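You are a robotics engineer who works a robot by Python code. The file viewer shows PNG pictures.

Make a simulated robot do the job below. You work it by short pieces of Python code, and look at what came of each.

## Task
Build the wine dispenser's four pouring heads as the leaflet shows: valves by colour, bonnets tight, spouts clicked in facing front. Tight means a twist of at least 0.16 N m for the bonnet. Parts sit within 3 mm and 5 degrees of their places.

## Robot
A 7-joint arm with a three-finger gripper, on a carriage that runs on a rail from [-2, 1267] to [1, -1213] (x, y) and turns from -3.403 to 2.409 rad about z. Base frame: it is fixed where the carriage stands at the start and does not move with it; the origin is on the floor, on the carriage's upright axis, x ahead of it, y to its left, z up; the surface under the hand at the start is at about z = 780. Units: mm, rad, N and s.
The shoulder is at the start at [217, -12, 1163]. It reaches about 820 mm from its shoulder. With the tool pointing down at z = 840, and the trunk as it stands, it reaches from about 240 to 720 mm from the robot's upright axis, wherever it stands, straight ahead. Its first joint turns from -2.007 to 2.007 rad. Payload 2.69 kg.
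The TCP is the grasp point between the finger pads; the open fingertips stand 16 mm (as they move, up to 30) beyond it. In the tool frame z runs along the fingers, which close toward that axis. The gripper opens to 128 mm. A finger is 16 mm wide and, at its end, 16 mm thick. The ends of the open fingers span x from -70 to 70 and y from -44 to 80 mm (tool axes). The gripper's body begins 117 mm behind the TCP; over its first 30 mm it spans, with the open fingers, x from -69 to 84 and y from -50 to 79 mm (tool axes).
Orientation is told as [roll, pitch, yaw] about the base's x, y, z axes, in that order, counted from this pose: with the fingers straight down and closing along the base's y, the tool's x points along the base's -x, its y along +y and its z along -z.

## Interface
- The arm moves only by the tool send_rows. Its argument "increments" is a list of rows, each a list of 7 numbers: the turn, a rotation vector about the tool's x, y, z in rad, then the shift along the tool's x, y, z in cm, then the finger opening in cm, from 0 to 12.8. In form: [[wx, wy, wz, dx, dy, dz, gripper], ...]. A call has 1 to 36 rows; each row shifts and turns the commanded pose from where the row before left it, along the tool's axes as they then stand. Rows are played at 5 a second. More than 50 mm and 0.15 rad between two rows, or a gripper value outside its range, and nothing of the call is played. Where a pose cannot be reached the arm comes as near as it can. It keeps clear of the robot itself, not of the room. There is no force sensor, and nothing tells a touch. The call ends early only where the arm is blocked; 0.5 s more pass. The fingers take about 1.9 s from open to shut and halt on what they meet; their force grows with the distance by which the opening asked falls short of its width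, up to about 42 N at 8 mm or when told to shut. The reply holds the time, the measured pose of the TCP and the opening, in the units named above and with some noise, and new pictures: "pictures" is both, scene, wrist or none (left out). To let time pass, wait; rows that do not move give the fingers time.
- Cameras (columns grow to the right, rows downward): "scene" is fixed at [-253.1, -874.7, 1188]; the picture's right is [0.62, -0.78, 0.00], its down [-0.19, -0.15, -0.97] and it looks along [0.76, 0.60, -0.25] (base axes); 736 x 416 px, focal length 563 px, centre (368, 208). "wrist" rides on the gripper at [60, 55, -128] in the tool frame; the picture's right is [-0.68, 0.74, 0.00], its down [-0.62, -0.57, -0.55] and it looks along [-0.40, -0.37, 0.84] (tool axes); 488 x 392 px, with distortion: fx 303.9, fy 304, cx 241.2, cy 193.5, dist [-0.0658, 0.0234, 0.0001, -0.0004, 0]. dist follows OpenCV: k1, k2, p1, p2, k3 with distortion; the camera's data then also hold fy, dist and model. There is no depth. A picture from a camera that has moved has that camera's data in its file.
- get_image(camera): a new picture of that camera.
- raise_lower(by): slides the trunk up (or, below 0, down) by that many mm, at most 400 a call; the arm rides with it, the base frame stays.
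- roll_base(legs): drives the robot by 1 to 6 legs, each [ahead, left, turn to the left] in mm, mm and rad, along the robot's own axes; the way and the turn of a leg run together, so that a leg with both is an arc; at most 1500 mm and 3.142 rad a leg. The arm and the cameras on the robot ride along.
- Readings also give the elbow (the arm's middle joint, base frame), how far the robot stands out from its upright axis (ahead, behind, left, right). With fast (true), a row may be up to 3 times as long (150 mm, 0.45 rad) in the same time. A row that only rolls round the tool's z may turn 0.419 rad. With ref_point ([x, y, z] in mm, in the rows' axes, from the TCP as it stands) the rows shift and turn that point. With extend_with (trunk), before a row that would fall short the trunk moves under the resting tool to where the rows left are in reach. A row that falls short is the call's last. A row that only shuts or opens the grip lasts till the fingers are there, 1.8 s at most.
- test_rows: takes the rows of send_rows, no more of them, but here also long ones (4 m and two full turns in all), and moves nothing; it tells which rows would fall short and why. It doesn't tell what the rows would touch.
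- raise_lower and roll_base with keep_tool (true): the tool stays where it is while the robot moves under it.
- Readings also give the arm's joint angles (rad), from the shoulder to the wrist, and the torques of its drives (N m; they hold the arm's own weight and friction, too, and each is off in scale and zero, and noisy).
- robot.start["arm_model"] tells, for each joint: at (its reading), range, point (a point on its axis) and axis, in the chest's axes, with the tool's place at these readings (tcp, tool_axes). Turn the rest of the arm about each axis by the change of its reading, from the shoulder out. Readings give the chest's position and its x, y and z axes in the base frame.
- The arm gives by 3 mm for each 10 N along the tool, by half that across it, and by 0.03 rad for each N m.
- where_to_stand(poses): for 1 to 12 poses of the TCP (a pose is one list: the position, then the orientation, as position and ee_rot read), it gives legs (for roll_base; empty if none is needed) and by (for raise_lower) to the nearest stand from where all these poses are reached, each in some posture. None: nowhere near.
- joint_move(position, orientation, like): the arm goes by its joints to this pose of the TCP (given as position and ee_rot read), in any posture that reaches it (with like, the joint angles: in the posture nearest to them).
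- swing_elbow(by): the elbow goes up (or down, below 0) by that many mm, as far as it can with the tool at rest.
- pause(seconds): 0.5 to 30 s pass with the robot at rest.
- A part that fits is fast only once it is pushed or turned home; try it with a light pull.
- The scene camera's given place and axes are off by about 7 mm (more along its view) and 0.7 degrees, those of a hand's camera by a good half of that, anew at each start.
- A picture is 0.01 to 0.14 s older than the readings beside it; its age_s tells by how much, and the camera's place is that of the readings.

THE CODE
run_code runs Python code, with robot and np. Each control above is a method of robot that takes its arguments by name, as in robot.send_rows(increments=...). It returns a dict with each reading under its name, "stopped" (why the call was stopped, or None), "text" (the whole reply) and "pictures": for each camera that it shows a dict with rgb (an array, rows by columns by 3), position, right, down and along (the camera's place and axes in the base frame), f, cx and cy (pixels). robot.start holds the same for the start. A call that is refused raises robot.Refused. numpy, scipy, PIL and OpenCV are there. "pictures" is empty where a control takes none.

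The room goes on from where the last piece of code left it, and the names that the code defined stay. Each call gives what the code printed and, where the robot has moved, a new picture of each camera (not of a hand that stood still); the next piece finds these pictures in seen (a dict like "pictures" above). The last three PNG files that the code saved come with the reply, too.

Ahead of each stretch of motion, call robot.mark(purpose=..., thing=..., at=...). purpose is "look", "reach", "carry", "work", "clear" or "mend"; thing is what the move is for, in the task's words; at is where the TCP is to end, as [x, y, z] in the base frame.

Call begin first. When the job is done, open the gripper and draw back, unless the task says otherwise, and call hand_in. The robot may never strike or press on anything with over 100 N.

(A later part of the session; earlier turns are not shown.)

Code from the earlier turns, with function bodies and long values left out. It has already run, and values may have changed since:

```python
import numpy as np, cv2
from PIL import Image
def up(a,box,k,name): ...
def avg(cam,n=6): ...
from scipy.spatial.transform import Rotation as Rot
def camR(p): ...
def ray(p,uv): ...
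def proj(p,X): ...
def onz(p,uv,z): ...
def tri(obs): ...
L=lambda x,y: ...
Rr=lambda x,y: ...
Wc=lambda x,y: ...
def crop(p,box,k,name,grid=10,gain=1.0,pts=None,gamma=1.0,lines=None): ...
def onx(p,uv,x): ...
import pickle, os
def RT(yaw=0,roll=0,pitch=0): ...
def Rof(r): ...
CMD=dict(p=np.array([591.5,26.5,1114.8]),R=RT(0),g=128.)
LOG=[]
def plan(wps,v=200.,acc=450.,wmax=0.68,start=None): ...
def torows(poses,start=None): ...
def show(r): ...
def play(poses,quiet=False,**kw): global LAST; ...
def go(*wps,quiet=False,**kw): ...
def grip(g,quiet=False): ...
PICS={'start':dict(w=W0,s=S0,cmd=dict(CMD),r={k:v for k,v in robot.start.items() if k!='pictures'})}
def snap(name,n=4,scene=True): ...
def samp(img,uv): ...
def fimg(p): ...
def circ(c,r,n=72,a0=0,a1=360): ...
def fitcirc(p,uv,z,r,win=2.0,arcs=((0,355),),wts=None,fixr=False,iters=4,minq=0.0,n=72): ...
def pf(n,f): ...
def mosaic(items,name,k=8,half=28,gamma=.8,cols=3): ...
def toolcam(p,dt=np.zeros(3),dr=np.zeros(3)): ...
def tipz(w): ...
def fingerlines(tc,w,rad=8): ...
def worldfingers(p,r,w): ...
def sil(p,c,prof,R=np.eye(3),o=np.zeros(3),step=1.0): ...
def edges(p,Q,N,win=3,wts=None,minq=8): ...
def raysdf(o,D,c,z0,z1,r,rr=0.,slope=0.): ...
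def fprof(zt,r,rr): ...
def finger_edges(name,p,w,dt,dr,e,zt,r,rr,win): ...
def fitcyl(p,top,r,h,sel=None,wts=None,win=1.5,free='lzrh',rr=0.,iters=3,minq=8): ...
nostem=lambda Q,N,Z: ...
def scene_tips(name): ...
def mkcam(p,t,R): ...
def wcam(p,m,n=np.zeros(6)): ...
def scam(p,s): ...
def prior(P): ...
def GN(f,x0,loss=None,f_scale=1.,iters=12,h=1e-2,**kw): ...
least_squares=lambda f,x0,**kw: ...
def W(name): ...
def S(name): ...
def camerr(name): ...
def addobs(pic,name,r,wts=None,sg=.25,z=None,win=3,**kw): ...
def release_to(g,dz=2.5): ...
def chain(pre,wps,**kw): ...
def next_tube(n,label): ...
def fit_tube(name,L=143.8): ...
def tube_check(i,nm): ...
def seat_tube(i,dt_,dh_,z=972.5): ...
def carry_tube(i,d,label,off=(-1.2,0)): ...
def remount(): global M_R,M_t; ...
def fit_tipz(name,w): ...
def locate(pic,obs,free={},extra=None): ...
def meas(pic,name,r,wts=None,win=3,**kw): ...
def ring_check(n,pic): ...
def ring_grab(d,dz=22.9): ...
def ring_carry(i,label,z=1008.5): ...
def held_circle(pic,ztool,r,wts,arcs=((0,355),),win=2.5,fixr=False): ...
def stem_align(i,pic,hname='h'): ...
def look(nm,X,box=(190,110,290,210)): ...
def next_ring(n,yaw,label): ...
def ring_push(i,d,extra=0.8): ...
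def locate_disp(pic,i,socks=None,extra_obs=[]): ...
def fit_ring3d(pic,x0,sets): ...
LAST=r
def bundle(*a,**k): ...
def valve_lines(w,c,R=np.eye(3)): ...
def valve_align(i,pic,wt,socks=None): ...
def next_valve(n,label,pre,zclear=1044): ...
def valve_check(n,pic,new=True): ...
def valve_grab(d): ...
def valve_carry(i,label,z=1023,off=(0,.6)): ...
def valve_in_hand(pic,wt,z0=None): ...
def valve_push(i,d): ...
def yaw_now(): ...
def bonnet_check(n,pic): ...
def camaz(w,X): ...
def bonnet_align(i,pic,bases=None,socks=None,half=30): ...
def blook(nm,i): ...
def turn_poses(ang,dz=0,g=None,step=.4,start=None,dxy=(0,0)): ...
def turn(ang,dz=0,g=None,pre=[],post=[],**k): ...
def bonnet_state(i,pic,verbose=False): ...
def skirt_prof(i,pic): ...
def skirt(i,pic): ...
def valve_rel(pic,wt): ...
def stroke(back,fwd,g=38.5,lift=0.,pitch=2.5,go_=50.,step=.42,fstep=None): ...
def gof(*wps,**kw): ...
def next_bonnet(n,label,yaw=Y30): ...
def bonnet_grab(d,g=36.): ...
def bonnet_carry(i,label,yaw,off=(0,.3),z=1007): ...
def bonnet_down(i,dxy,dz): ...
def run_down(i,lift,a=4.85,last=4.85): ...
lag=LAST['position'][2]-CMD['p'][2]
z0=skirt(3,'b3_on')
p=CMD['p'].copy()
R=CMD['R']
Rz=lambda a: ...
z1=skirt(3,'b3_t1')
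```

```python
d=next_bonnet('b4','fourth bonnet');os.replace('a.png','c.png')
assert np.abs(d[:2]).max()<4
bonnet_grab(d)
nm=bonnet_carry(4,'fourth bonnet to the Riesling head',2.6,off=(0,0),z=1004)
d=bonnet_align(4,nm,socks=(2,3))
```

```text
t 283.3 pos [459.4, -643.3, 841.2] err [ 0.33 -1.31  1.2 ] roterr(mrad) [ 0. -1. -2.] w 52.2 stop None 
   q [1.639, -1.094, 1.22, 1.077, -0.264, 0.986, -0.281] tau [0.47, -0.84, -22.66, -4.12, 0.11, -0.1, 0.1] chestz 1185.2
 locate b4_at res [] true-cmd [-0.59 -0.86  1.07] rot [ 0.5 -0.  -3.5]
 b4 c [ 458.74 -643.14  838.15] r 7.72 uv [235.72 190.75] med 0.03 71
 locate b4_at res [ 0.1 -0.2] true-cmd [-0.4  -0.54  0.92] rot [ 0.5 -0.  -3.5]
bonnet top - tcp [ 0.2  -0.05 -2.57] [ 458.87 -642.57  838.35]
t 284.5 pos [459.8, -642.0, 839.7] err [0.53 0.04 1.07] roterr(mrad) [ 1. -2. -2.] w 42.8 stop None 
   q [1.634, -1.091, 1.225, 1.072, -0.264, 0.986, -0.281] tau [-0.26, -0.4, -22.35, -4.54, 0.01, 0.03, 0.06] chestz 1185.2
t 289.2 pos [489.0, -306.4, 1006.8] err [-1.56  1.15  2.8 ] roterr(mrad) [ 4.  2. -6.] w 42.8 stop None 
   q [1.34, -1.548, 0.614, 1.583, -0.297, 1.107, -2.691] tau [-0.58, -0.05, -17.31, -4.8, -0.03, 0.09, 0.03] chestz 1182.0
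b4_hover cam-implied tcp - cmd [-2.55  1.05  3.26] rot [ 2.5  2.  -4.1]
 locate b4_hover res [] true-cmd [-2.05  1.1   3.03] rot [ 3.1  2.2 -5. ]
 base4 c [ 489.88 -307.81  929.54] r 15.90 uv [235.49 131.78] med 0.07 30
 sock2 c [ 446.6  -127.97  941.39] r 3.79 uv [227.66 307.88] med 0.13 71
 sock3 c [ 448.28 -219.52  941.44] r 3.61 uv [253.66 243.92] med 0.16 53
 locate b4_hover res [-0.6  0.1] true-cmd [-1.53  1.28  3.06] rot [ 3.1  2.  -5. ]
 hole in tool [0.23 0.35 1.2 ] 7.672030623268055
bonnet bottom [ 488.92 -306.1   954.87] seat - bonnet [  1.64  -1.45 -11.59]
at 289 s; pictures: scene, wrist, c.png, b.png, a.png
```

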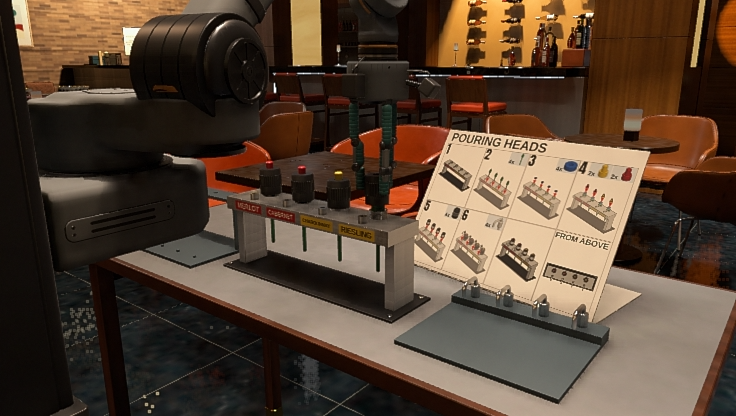

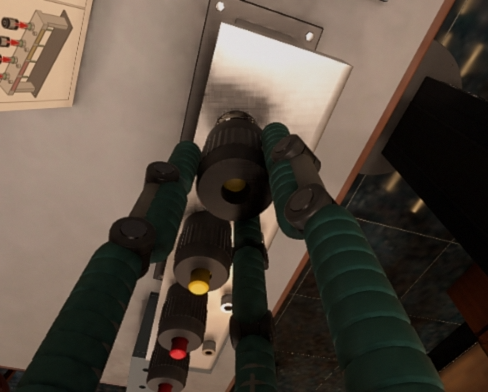

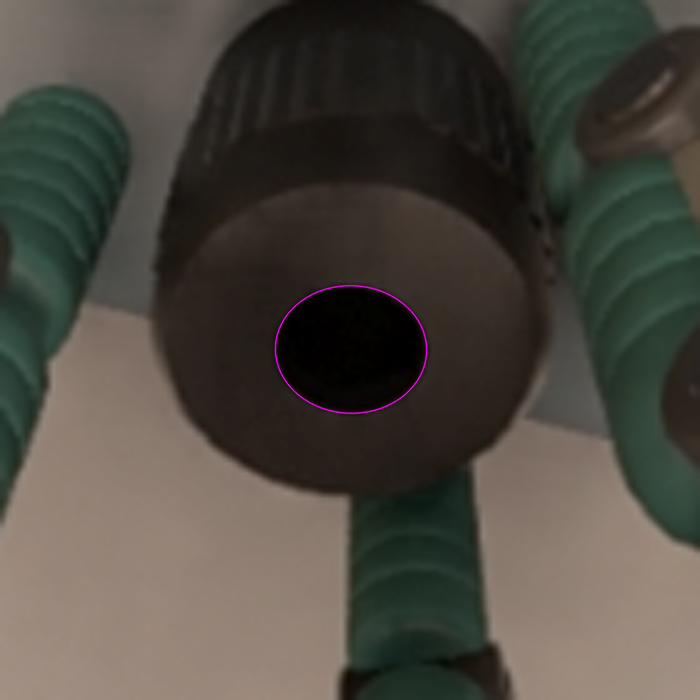

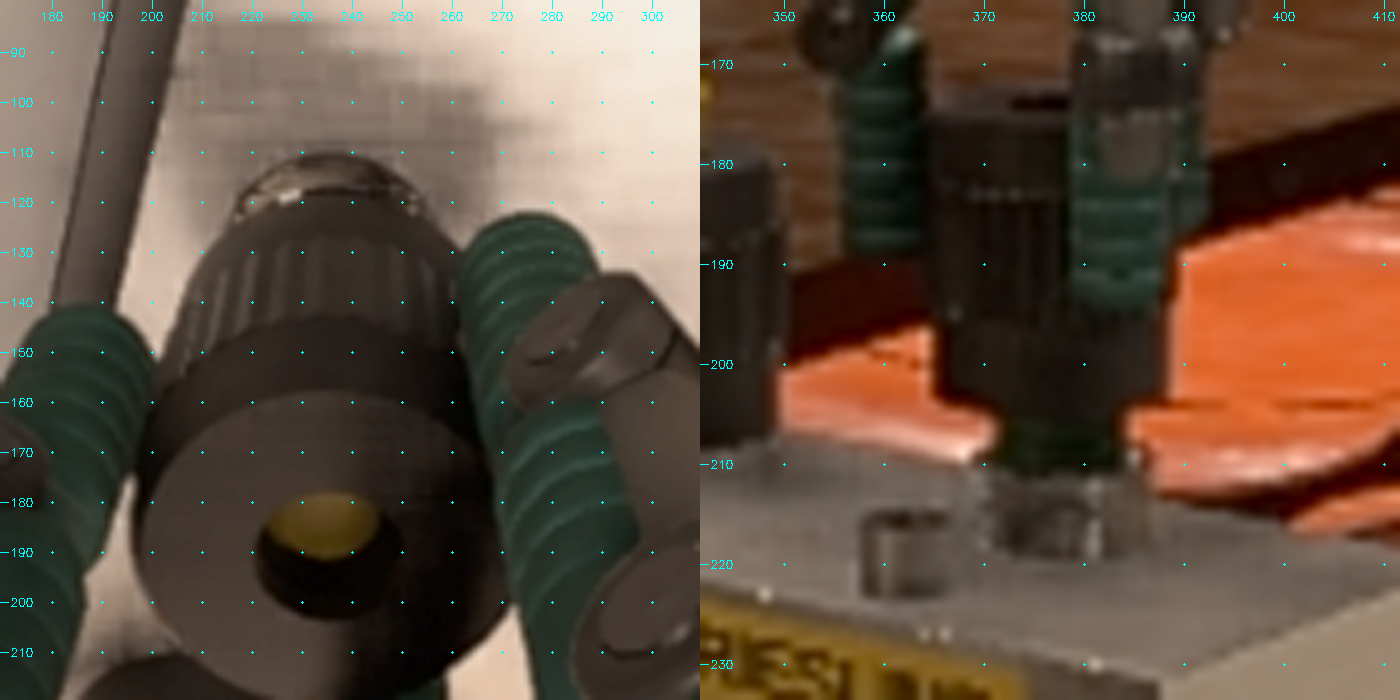

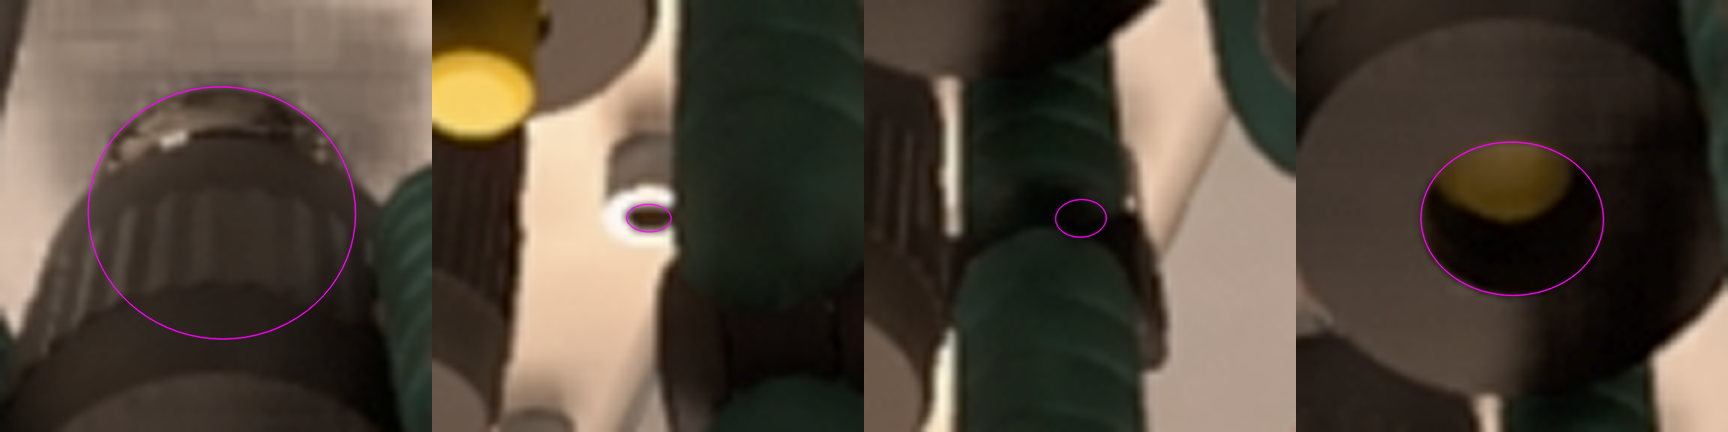

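```python
bonnet_down(4,(1.4,-1.25),-16.2)
lag=LAST['position'][2]-CMD['p'][2];z0=skirt(4,'b4_on');print('lag',lag,'skirt',z0)
```

```text
t 290.3 pos [490.7, -309.3, 996.0] err [-1.26 -0.5   8.2 ] roterr(mrad) [ 5.  1. -6.] w 42.8 stop None 
   q [1.346, -1.543, 0.644, 1.587, -0.279, 1.066, -2.691] tau [-1.56, -0.75, -9.7, -2.97, 0.46, -0.63, 0.06] chestz 1182.1
b4_on cam-implied tcp - cmd [-0.11  0.17  8.05] rot [ 5.8 -1.1 -6. ]
b4_on [] tcp [ 491.27 -308.96  995.93] top in tool [-0.04  0.04  1.59] top z 994.33
lag 8.200000000000045 skirt 942.44
at 290 s; pictures: scene, wrist, a.png
```

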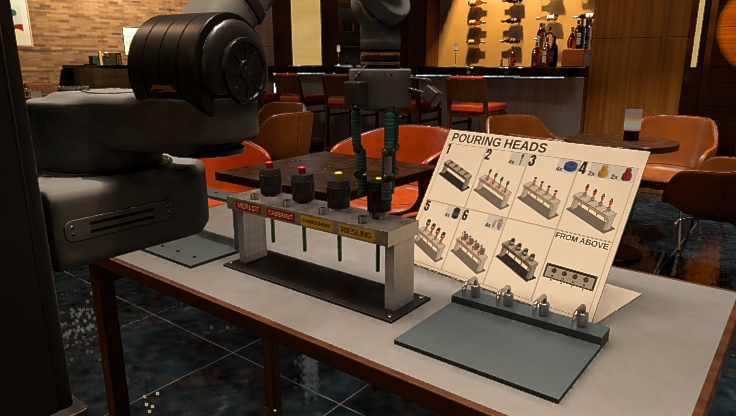

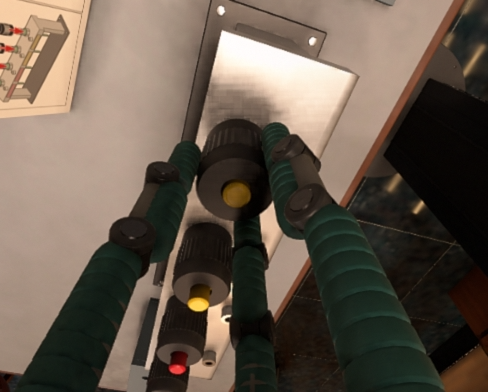

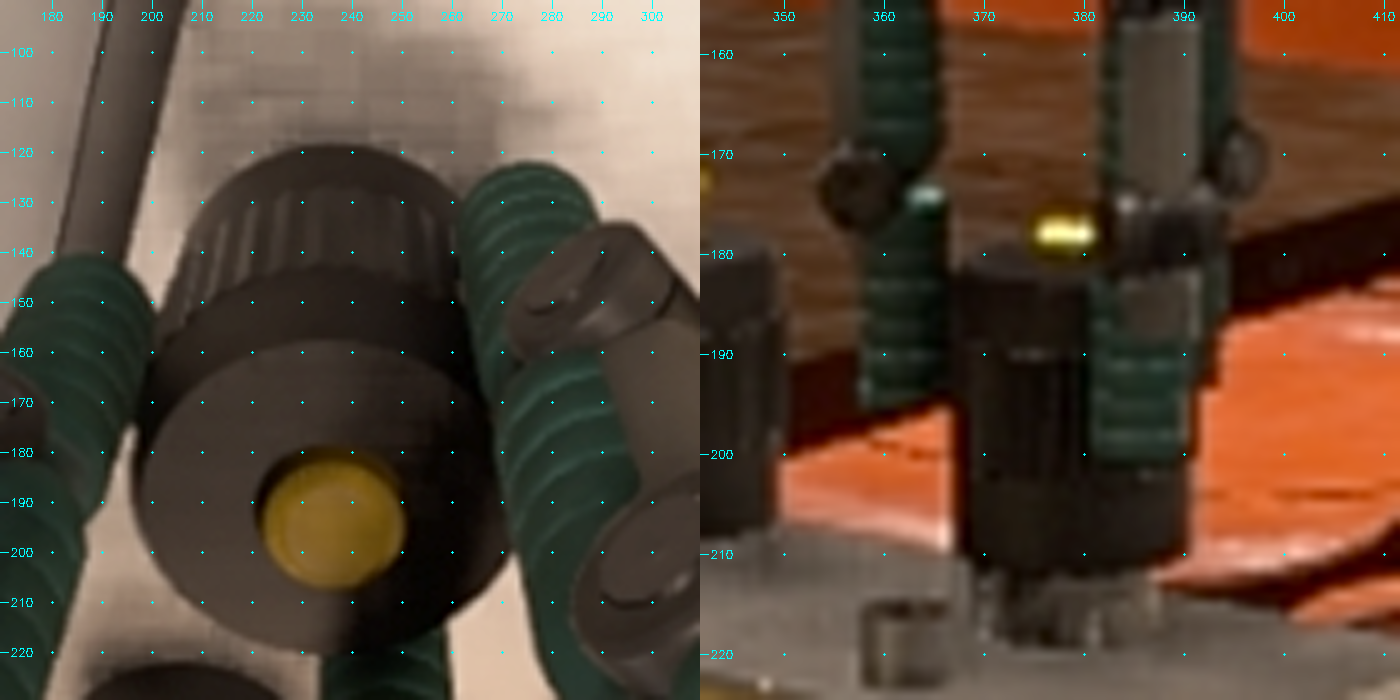

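```python
robot.mark(purpose='mend',thing='fourth bonnet, resting on the rim of its seat',at=[490.6,-307.5,993])
p=CMD['p'].copy();R=CMD['R'];Rz=lambda a:R@Rot.from_rotvec([0,0,a]).as_matrix()
play([(p+[-.4,.6,3.5],R,36.),(p+[-.8,1.2,5],Rz(.08),36.),(p+[-.9,1.35,4.2],Rz(.2),36.),(p+[-.9,1.35,2.6],Rz(.32),36.),(p+[-.9,1.35,1.4],Rz(.4),36.)]);CMD['yaw']-=.4
blook('b4_on2',4);bonnet_state(4,'b4_on2');print(skirt(4,'b4_on2'))
```

```text
t 291.6 pos [490.6, -307.3, 992.8] err [-0.46  0.15  3.6 ] roterr(mrad) [-5. -4.  3.] w 42.8 stop None 
   q [1.354, -1.564, 0.646, 1.595, -0.286, 1.051, -2.276] tau [-0.44, -0.01, -15.13, -4.01, 0.03, 0.09, 0.11] chestz 1181.8
b4_on2 cam-implied tcp - cmd [0.9  0.89 3.43] rot [-2.6 -1.8  3.2]
b4_on2 ['sock3'] tcp [ 490.22 -307.28  992.54] top in tool [-0.08  0.09  1.61] top z 990.93
940.06
at 292 s; pictures: scene, wrist, a.png
```

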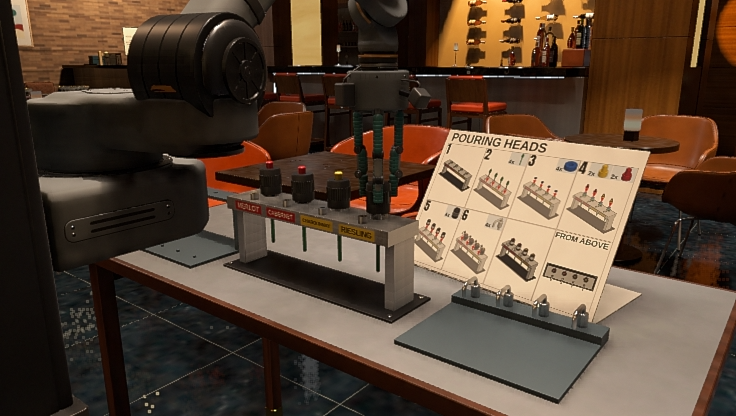

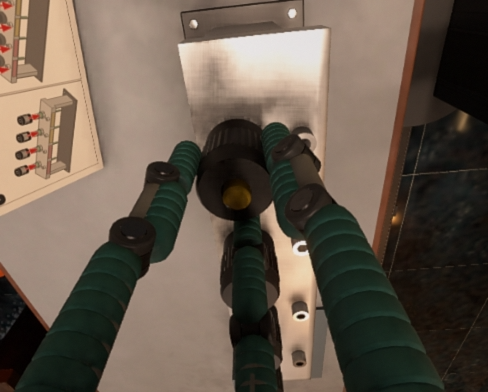

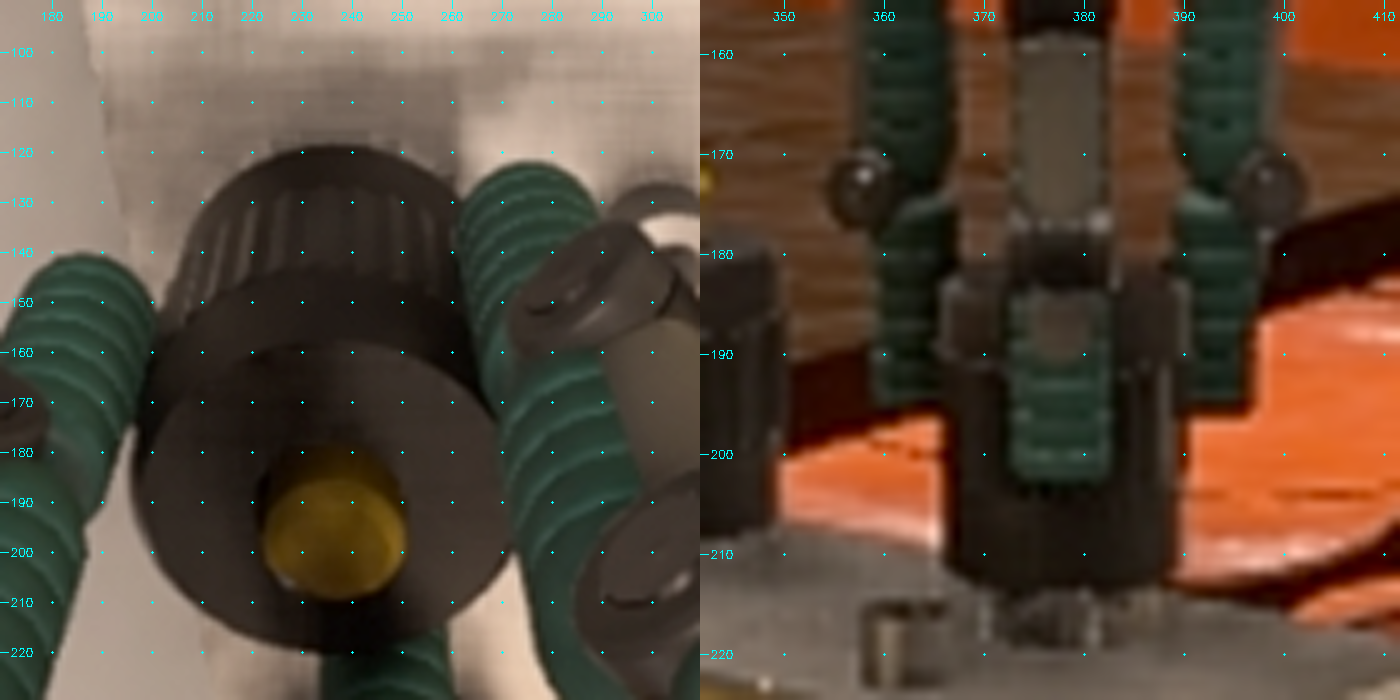

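```python
robot.mark(purpose='work',thing='screw the fourth bonnet tight',at=[490.6,-307.5,986])
r=turn(5.1,-0.8,step=.42); blook('b4_t1',4); print(skirt(4,'b4_t1')); print(r['position'],CMD['p'])
```

```text
t 294.8 pos [490.7, -307.0, 991.2] err [-0.36  0.45  2.8 ] roterr(mrad) [ 2. -3. -3.] w 42.8 stop None 
   q [1.682, -1.871, 0.822, 1.25, -0.347, 1.255, 2.742] tau [0.15, -0.73, -18.4, -4.4, 0.26, 0.07, 0.08] chestz 1182.2
b4_t1 cam-implied tcp - cmd [-0.18  0.44  2.18] rot [ 2.3 -6.2 -2.2]
938.76
[490.7, -307.0, 991.2] [ 491.06 -307.45  988.4 ]
at 295 s; pictures: scene, wrist, a.png
```

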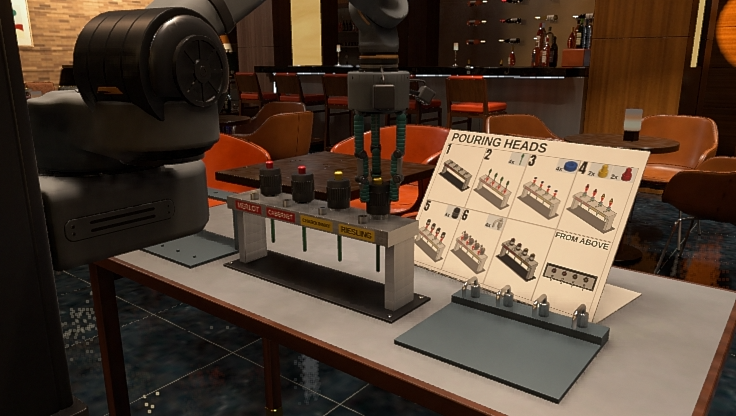

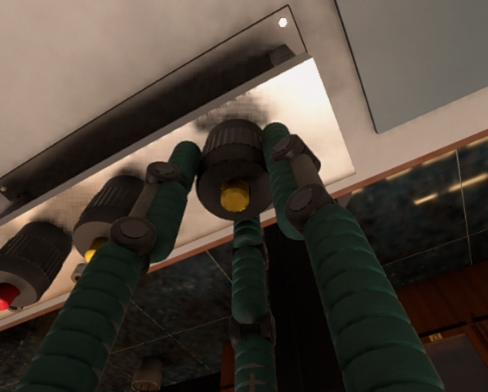

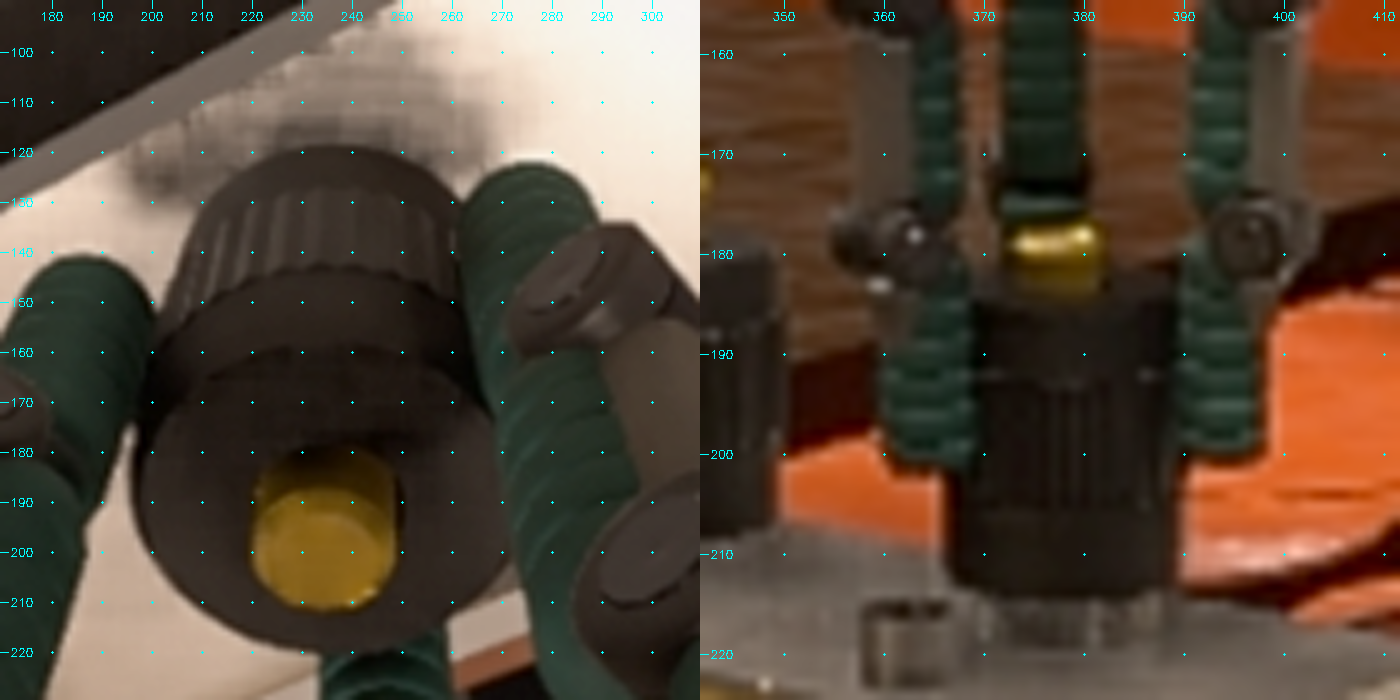

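```python
for c,r in LOG[-26:]:
    print(r['t'],np.round(c['p'],1),round(c['yaw'],2),c['g'],'err',np.round(np.array(r['position'])-c['p'],1),r['gripper_width'],'q',r['joint angles'],'t7',r['joint torques'][6])
for k in PICS:
    if k[0]=='b' and '_t' in k:
        try: print(k,skirt(int(k[1]),k))
        except Exception as e: print(k,e)
```

```text
200.0 [ 458.9 -522.2  840. ] -1.9 52.0 err [0.3 0.4 0.9] 51.8 q [1.433, -1.105, 0.981, 1.663, -0.152, 0.578, 0.047] t7 0.03
205.4 [ 457.8 -522.2  838.5] -0.52 36.0 err [1.7 0.7 0.1] 42.0 q [1.435, -1.108, 0.984, 1.665, -0.15, 0.569, 0.049] t7 0.07
211.0 [ 490.3 -127.3 1007. ] -0.52 36.0 err [0.7 0.7 0.5] 42.0 q [0.829, -1.44, 0.59, 1.627, -0.295, 1.084, -2.7] t7 0.12
213.9 [ 489.2 -128.5  988.8] 3.02 36.0 err [1.8 1.  3.2] 42.5 q [0.848, -1.456, 0.616, 1.648, -0.271, 1.019, -2.686] t7 0.1
217.4 [ 489.8 -128.2  988.3] 3.02 36.0 err [0.4 1.3 1.9] 42.7 q [1.197, -1.801, 0.813, 1.272, -0.347, 1.243, 2.738] t7 0.1
223.7 [ 489.8 -128.2  988.5] -2.48 38.0 err [-0.1  2.   1.4] 41.7 q [1.215, -1.813, 0.822, 1.274, -0.337, 1.227, 2.74] t7 0.11
230.6 [ 489.8 -128.2  986.9] -2.48 38.0 err [-0.2  0.7  0.7] 41.4 q [1.216, -1.819, 0.831, 1.271, -0.339, 1.22, 2.747] t7 0.05
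237.9 [ 489.8 -128.2  985.5] -2.48 36.0 err [0.4 0.8 1.5] 41.4 q [1.204, -1.805, 0.824, 1.288, -0.33, 1.206, 2.738] t7 0.34
239.6 [ 489.8 -128.2  985.5] -2.48 33.0 err [0.3 0.9 1.5] 41.5 q [1.213, -1.817, 0.827, 1.283, -0.337, 1.206, 2.897] t7 1.54
240.3 [ 489.8 -128.2  985.5] -2.68 52.0 err [-0.2  0.4  1.4] 52.5 q [1.22, -1.822, 0.829, 1.281, -0.337, 1.21, 2.95] t7 0.11
244.7 [ 459.5 -582.4  840. ] -2.68 52.0 err [-0.1 -0.2  0. ] 52.5 q [1.592, -1.155, 1.107, 1.365, -0.201, 0.778, -0.119] t7 0.1
246.0 [ 459.6 -581.8  839.5] -0.52 36.0 err [-1.  -0.8  0.1] 41.5 q [1.593, -1.157, 1.107, 1.365, -0.201, 0.777, -0.117] t7 0.05
250.6 [ 490.  -217.9 1007. ] -0.52 36.0 err [-0.3 -0.1  1. ] 41.5 q [1.14, -1.56, 0.604, 1.625, -0.286, 1.065, -2.719] t7 0.08
251.7 [ 490.8 -217.4  990. ] 2.85 36.0 err [ 0.9 -0.9  7.2] 41.5 q [1.143, -1.56, 0.634, 1.628, -0.274, 1.025, -2.709] t7 0.14
253.1 [ 490.  -216.6  990.8] 2.85 36.0 err [-0.6 -1.4  1.8] 41.5 q [1.155, -1.576, 0.635, 1.62, -0.279, 1.035, -2.306] t7 0.12
256.2 [ 490.  -216.6  989.2] 2.45 36.0 err [ 0.7 -1.2  2.3] 41.5 q [1.578, -1.967, 0.869, 1.173, -0.361, 1.292, 2.731] t7 0.08
262.5 [ 490.  -216.6  988.7] -2.7 38.0 err [ 0.5 -2.4  1.4] 41.5 q [1.571, -1.962, 0.869, 1.169, -0.365, 1.302, 2.726] t7 0.09
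269.8 [ 490.  -216.6  987.1] -2.7 38.0 err [ 0.2 -1.   0.8] 42.0 q [1.588, -1.976, 0.881, 1.166, -0.356, 1.286, 2.728] t7 0.05
277.4 [ 490.  -216.6  985.7] -2.7 36.0 err [-1.1 -0.2  3.1] 41.2 q [1.588, -1.981, 0.881, 1.161, -0.367, 1.293, 2.728] t7 0.44
278.8 [ 490.  -216.6  985.7] -2.7 52.0 err [ 0.2 -0.2  2. ] 52.2 q [1.587, -1.976, 0.885, 1.161, -0.358, 1.293, 2.728] t7 0.11
283.3 [ 459.1 -642.   840. ] -2.7 52.0 err [ 0.3 -1.3  1.2] 52.2 q [1.639, -1.094, 1.22, 1.077, -0.264, 0.986, -0.281] t7 0.1
284.5 [ 459.3 -642.   838.6] -0.52 36.0 err [0.5 0.  1.1] 42.8 q [1.634, -1.091, 1.225, 1.072, -0.264, 0.986, -0.281] t7 0.06
289.2 [ 490.6 -307.5 1004. ] -0.52 36.0 err [-1.6  1.1  2.8] 42.8 q [1.34, -1.548, 0.614, 1.583, -0.297, 1.107, -2.691] t7 0.03
290.3 [ 492.  -308.8  987.8] 2.6 36.0 err [-1.3 -0.5  8.2] 42.8 q [1.346, -1.543, 0.644, 1.587, -0.279, 1.066, -2.691] t7 0.06
291.6 [ 491.1 -307.4  989.2] 2.6 36.0 err [-0.5  0.1  3.6] 42.8 q [1.354, -1.564, 0.646, 1.595, -0.286, 1.051, -2.276] t7 0.11
294.8 [ 491.1 -307.4  988.4] 2.2 36.0 err [-0.4  0.4  2.8] 42.8 q [1.682, -1.871, 0.822, 1.25, -0.347, 1.255, 2.742] t7 0.08
b1_t1 939.63
b1_t2 937.83
b1_t3 936.08
b1_t4 932.21
b1_t5 931.97
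b1_t6 931.94
b2_t1 937.33
b2_t4 931.28
b3_t1 938.31
b3_t4 934.74
b4_t1 938.76
at 295 s; pictures: none, as the robot has not moved
```

```python
run_down(4,lift=1.5,a=5.0,last=5.0)
print(skirt(4,'b4_t4'))
```

```text
t 301.8 pos [490.4, -306.8, 990.0] err [-0.66  0.65  1.77] roterr(mrad) [-2.  4. -2.] w 41.1 stop None 
   q [1.649, -1.843, 0.808, 1.276, -0.346, 1.246, 2.747] tau [-0.37, -0.21, -24.17, -6.0, -0.19, -0.13, 0.0] chestz 1179.9
   twist lag -0.0020
t 308.7 pos [490.2, -306.9, 989.7] err [-0.86  0.55  3.14] roterr(mrad) [ 2. -3.  3.] w 42.5 stop None 
   q [1.651, -1.843, 0.803, 1.286, -0.339, 1.232, 2.745] tau [-0.63, -0.01, -20.26, -4.83, 0.07, 0.05, 0.02] chestz 1179.6
   twist lag 0.0030
t 316.3 pos [490.7, -306.6, 989.6] err [-0.36  0.85  4.4 ] roterr(mrad) [-1. -1. 13.] w 41.0 stop None 
   q [1.665, -1.859, 0.813, 1.274, -0.344, 1.236, 2.737] tau [-0.45, 0.02, -18.02, -4.6, 0.31, 0.24, 0.31] chestz 1180.4
   twist lag 0.0130
b4_t4 cam-implied tcp - cmd [-1.99 -0.55  3.56] rot [-1.9 -4.  14.2]
b4_t4 [] tcp [ 489.88 -307.3   989.18] top in tool [-0.03  0.03  3.13] top z 986.05
931.48
at 316 s; pictures: scene, wrist, a.png
```

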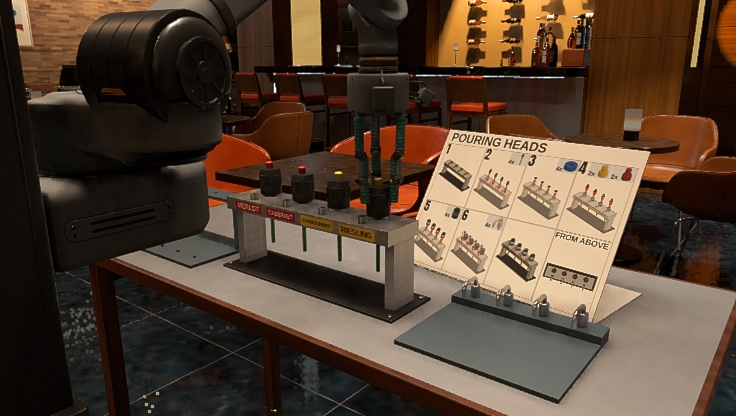

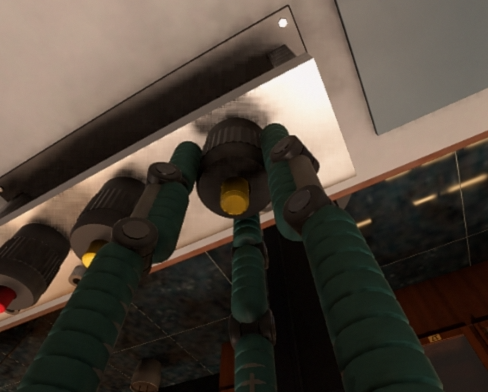

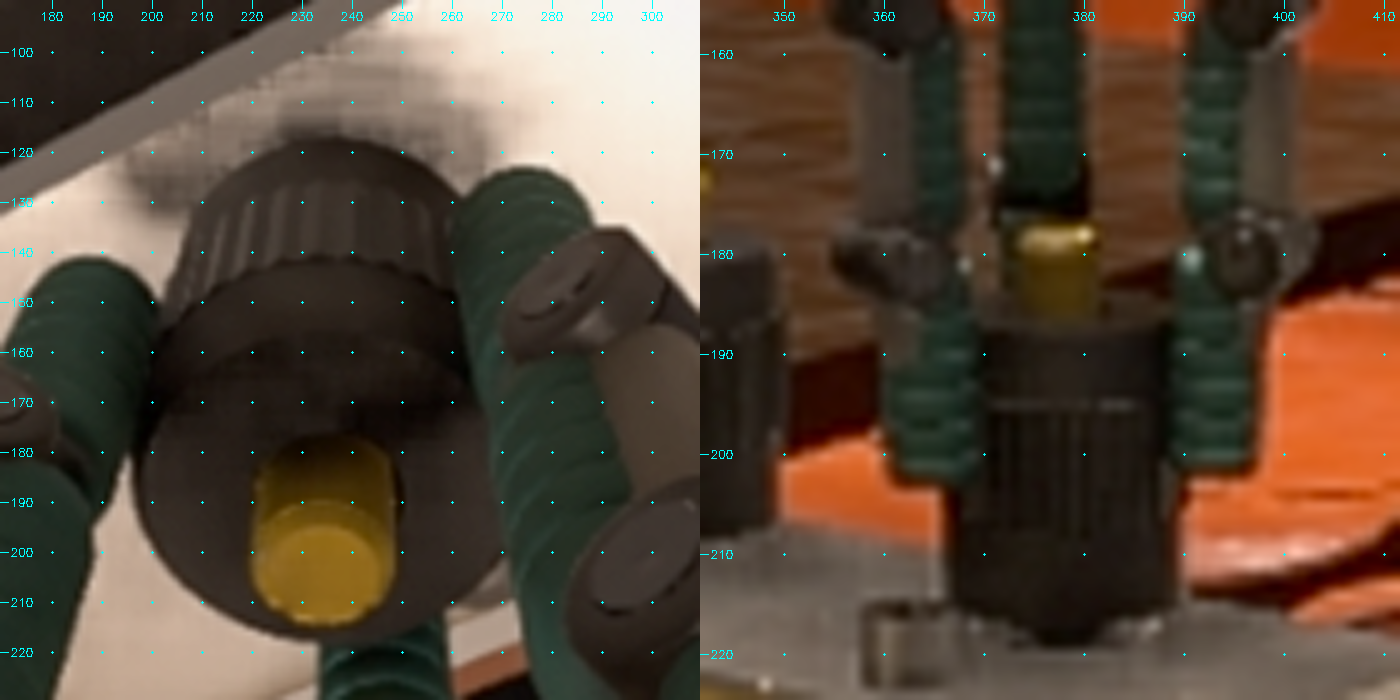

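```python
r=robot.get_image(camera='wrist');print([k for k in r])
print(r.get('text'))
print([ (rr['t'],c['g'],rr['joint torques'][6]) for c,rr in LOG[-60:]])
```

```text
['stopped', 'text', 'taken', 'pictures']
taken
[(107.8, 39, 0.04), (109.7, 16.0, 0.1), (114.1, 16.0, 0.08), (115.3, 22.0, 0.06), (116.1, 38.0, 0.04), (120.6, 32, 0.02), (122.7, 7.5, 0.07), (127.2, 7.5, 0.11), (128.3, 7.5, 0.03), (129.1, 32, 0.03), (132.7, 32, 0.11), (134.7, 7.5, 0.1), (138.6, 7.5, 0.1), (139.9, 7.5, 0.1), (140.8, 32, 0.05), (144.5, 32, 0.08), (146.6, 7.5, 0.07), (150.4, 7.5, 0.04), (151.6, 7.5, 0.05), (152.5, 52, 0.05), (156.4, 52, 0.11), (157.6, 36.0, 0.04), (162.4, 36.0, 0.08), (163.6, 36.0, 0.02), (165.4, 36.0, 0.11), (167.6, 36.0, 0.12), (174.7, 40.0, 0.11), (182.3, 38.5, 0.11), (189.9, 38.5, 0.2), (194.5, 33.0, 0.7), (195.3, 52.0, 0.09), (200.0, 52.0, 0.03), (205.4, 36.0, 0.07), (211.0, 36.0, 0.12), (213.9, 36.0, 0.1), (217.4, 36.0, 0.1), (223.7, 38.0, 0.11), (230.6, 38.0, 0.05), (237.9, 36.0, 0.34), (239.6, 33.0, 1.54), (240.3, 52.0, 0.11), (244.7, 52.0, 0.1), (246.0, 36.0, 0.05), (250.6, 36.0, 0.08), (251.7, 36.0, 0.14), (253.1, 36.0, 0.12), (256.2, 36.0, 0.08), (262.5, 38.0, 0.09), (269.8, 38.0, 0.05), (277.4, 36.0, 0.44), (278.8, 52.0, 0.11), (283.3, 52.0, 0.1), (284.5, 36.0, 0.06), (289.2, 36.0, 0.03), (290.3, 36.0, 0.06), (291.6, 36.0, 0.11), (294.8, 36.0, 0.08), (301.8, 38.0, 0.0), (308.7, 38.0, 0.02), (316.3, 36.0, 0.31)]
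at 316 s; pictures: none, as the robot has not moved
```

```python
for i in range(2):
    r=robot.pause(seconds=0.5);print(r['t'],r['joint torques'][6],r['ee_rot'],-Rot.from_matrix(CMD['R']@Rof(r).T).as_rotvec()[2],r['gripper_width'])
```

```text
316.8 0.33 [0.001, 0.001, -2.887] 0.012999497833320968 41.0
317.3 0.32 [0.001, 0.001, -2.887] 0.012999497833320968 41.0
at 317 s; pictures: scene, wrist
```

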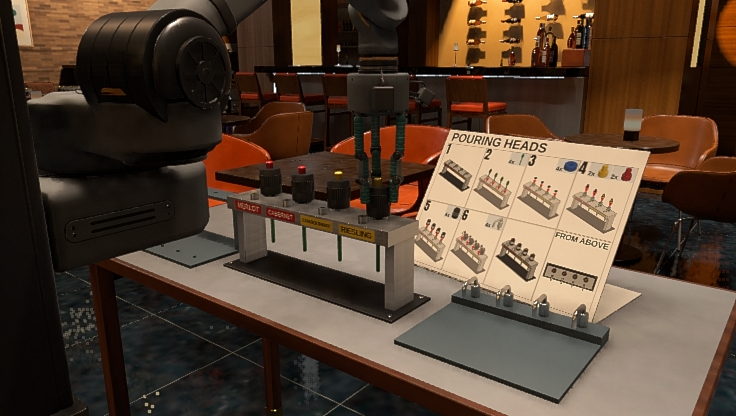

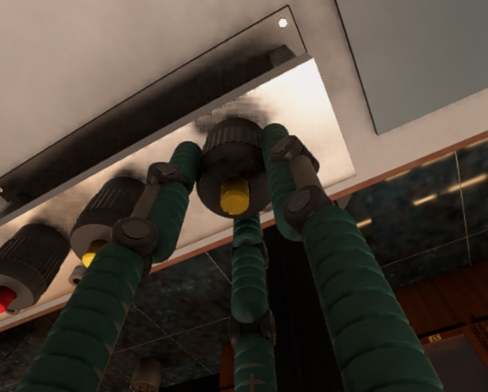

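```python
ims=[W(n)['rgb'] for n in ['b1_at','b2_at','b3_at','b4_at','v4_at','v4_hover','v2_at','v1_at','s4_hover']]
Image.fromarray(np.vstack([np.hstack(ims[i:i+3]) for i in (0,3,6)])).save('a.png')
s,_,_=avg('scene',12); PICS['scn']=dict(s=s)
Image.fromarray(crop(S('scn'),(450,265,610,345),9,None,gamma=.8)).save('b.png')
Image.fromarray(crop(S('scn'),(440,200,620,305),8,None,gamma=1.0)).save('c.png')
```

```text
at 317 s; pictures: a.png, b.png, c.png
```

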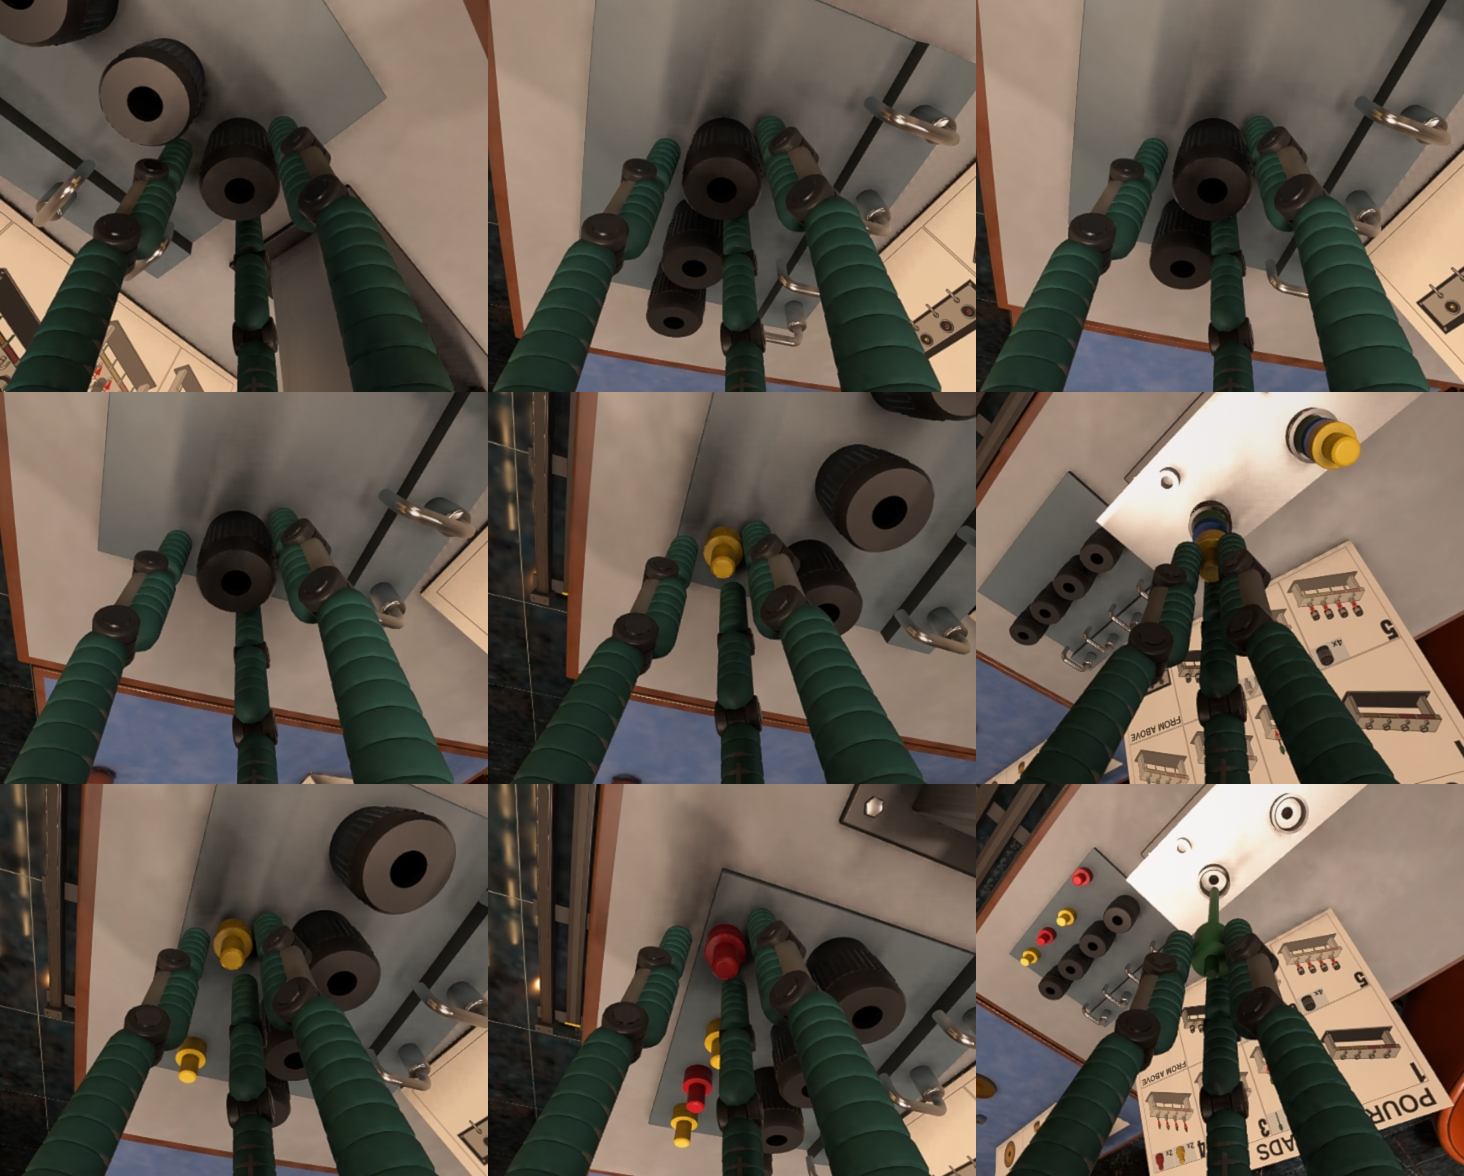

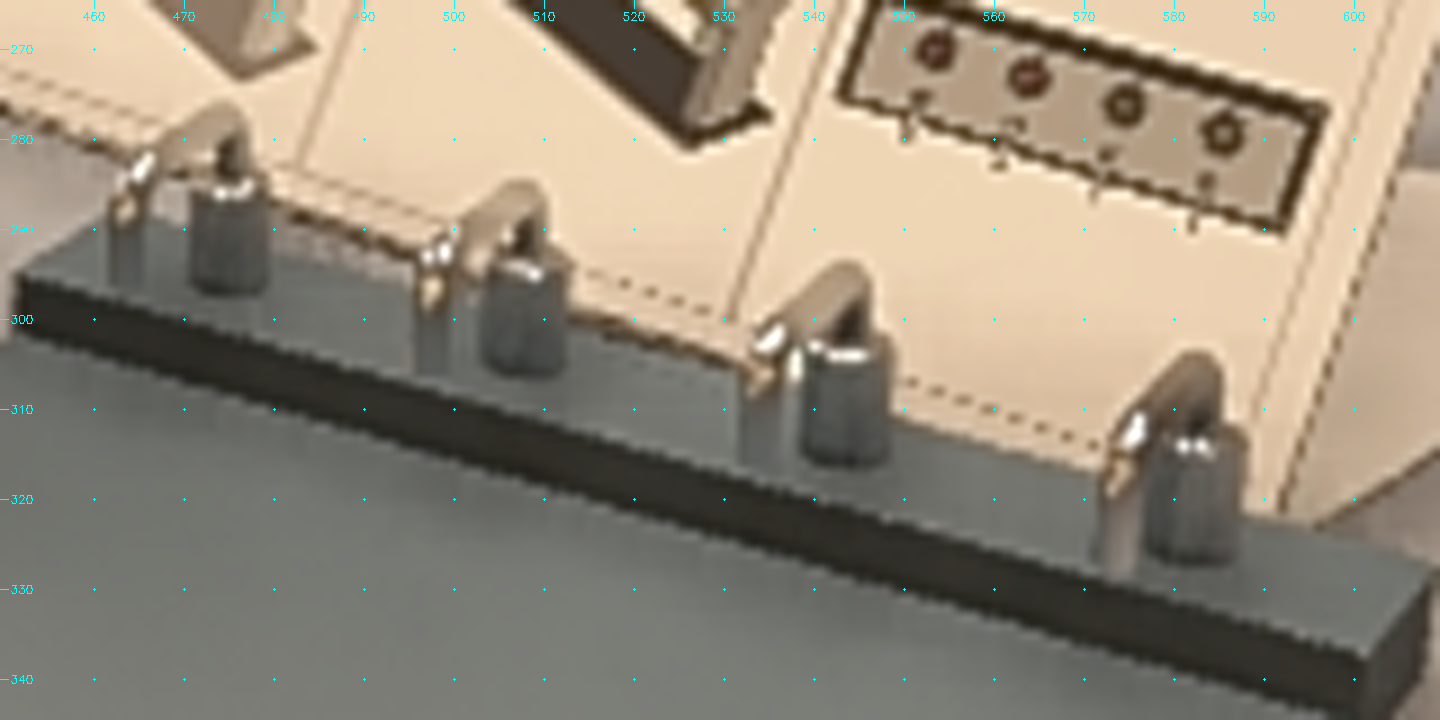

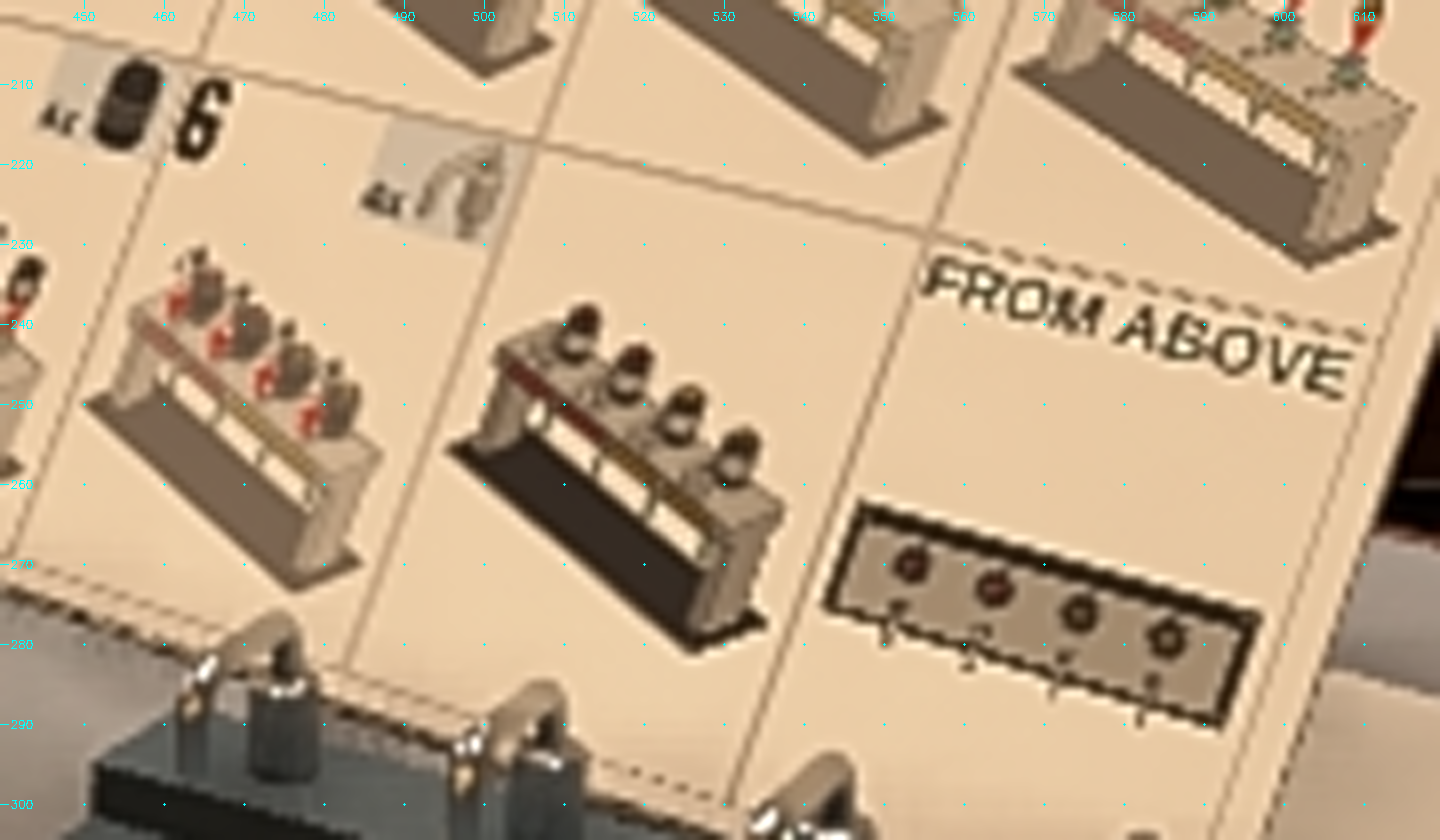

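```python
a=crop(W('b2_at'),(365,80,485,170),6,None,gamma=.7);b=crop(W('b3_at'),(365,80,485,170),6,None,gamma=.7)
c=crop(W('b4_at'),(365,80,485,170),6,None,gamma=.7);d=crop(W('b2_at'),(245,265,365,355),6,None,gamma=.7)
Image.fromarray(np.vstack([np.hstack([a,b]),np.hstack([c,d])])).save('a.png')
a=crop(W('b1_at'),(10,145,130,235),6,None,gamma=.7);b=crop(W('v4_at'),(368,190,488,280),6,None,gamma=.7)
c=crop(W('v2_at'),(368,170,488,260),6,None,gamma=.7);d=crop(W('v2_at'),(340,240,460,330),6,None,gamma=.7)
Image.fromarray(np.vstack([np.hstack([a,b]),np.hstack([c,d])])).save('b.png')
a=crop(W('b2_at'),(340,165,460,255),6,None,gamma=.7);b=crop(W('b4_at'),(340,165,460,255),6,None,gamma=.7)
c=crop(W('v1_at'),(368,200,488,290),6,None,gamma=.7);d=crop(W('v1_at'),(360,260,480,350),6,None,gamma=.7)
Image.fromarray(np.vstack([np.hstack([a,b]),np.hstack([c,d])])).save('c.png')
```

```text
at 317 s; pictures: a.png, b.png, c.png
```

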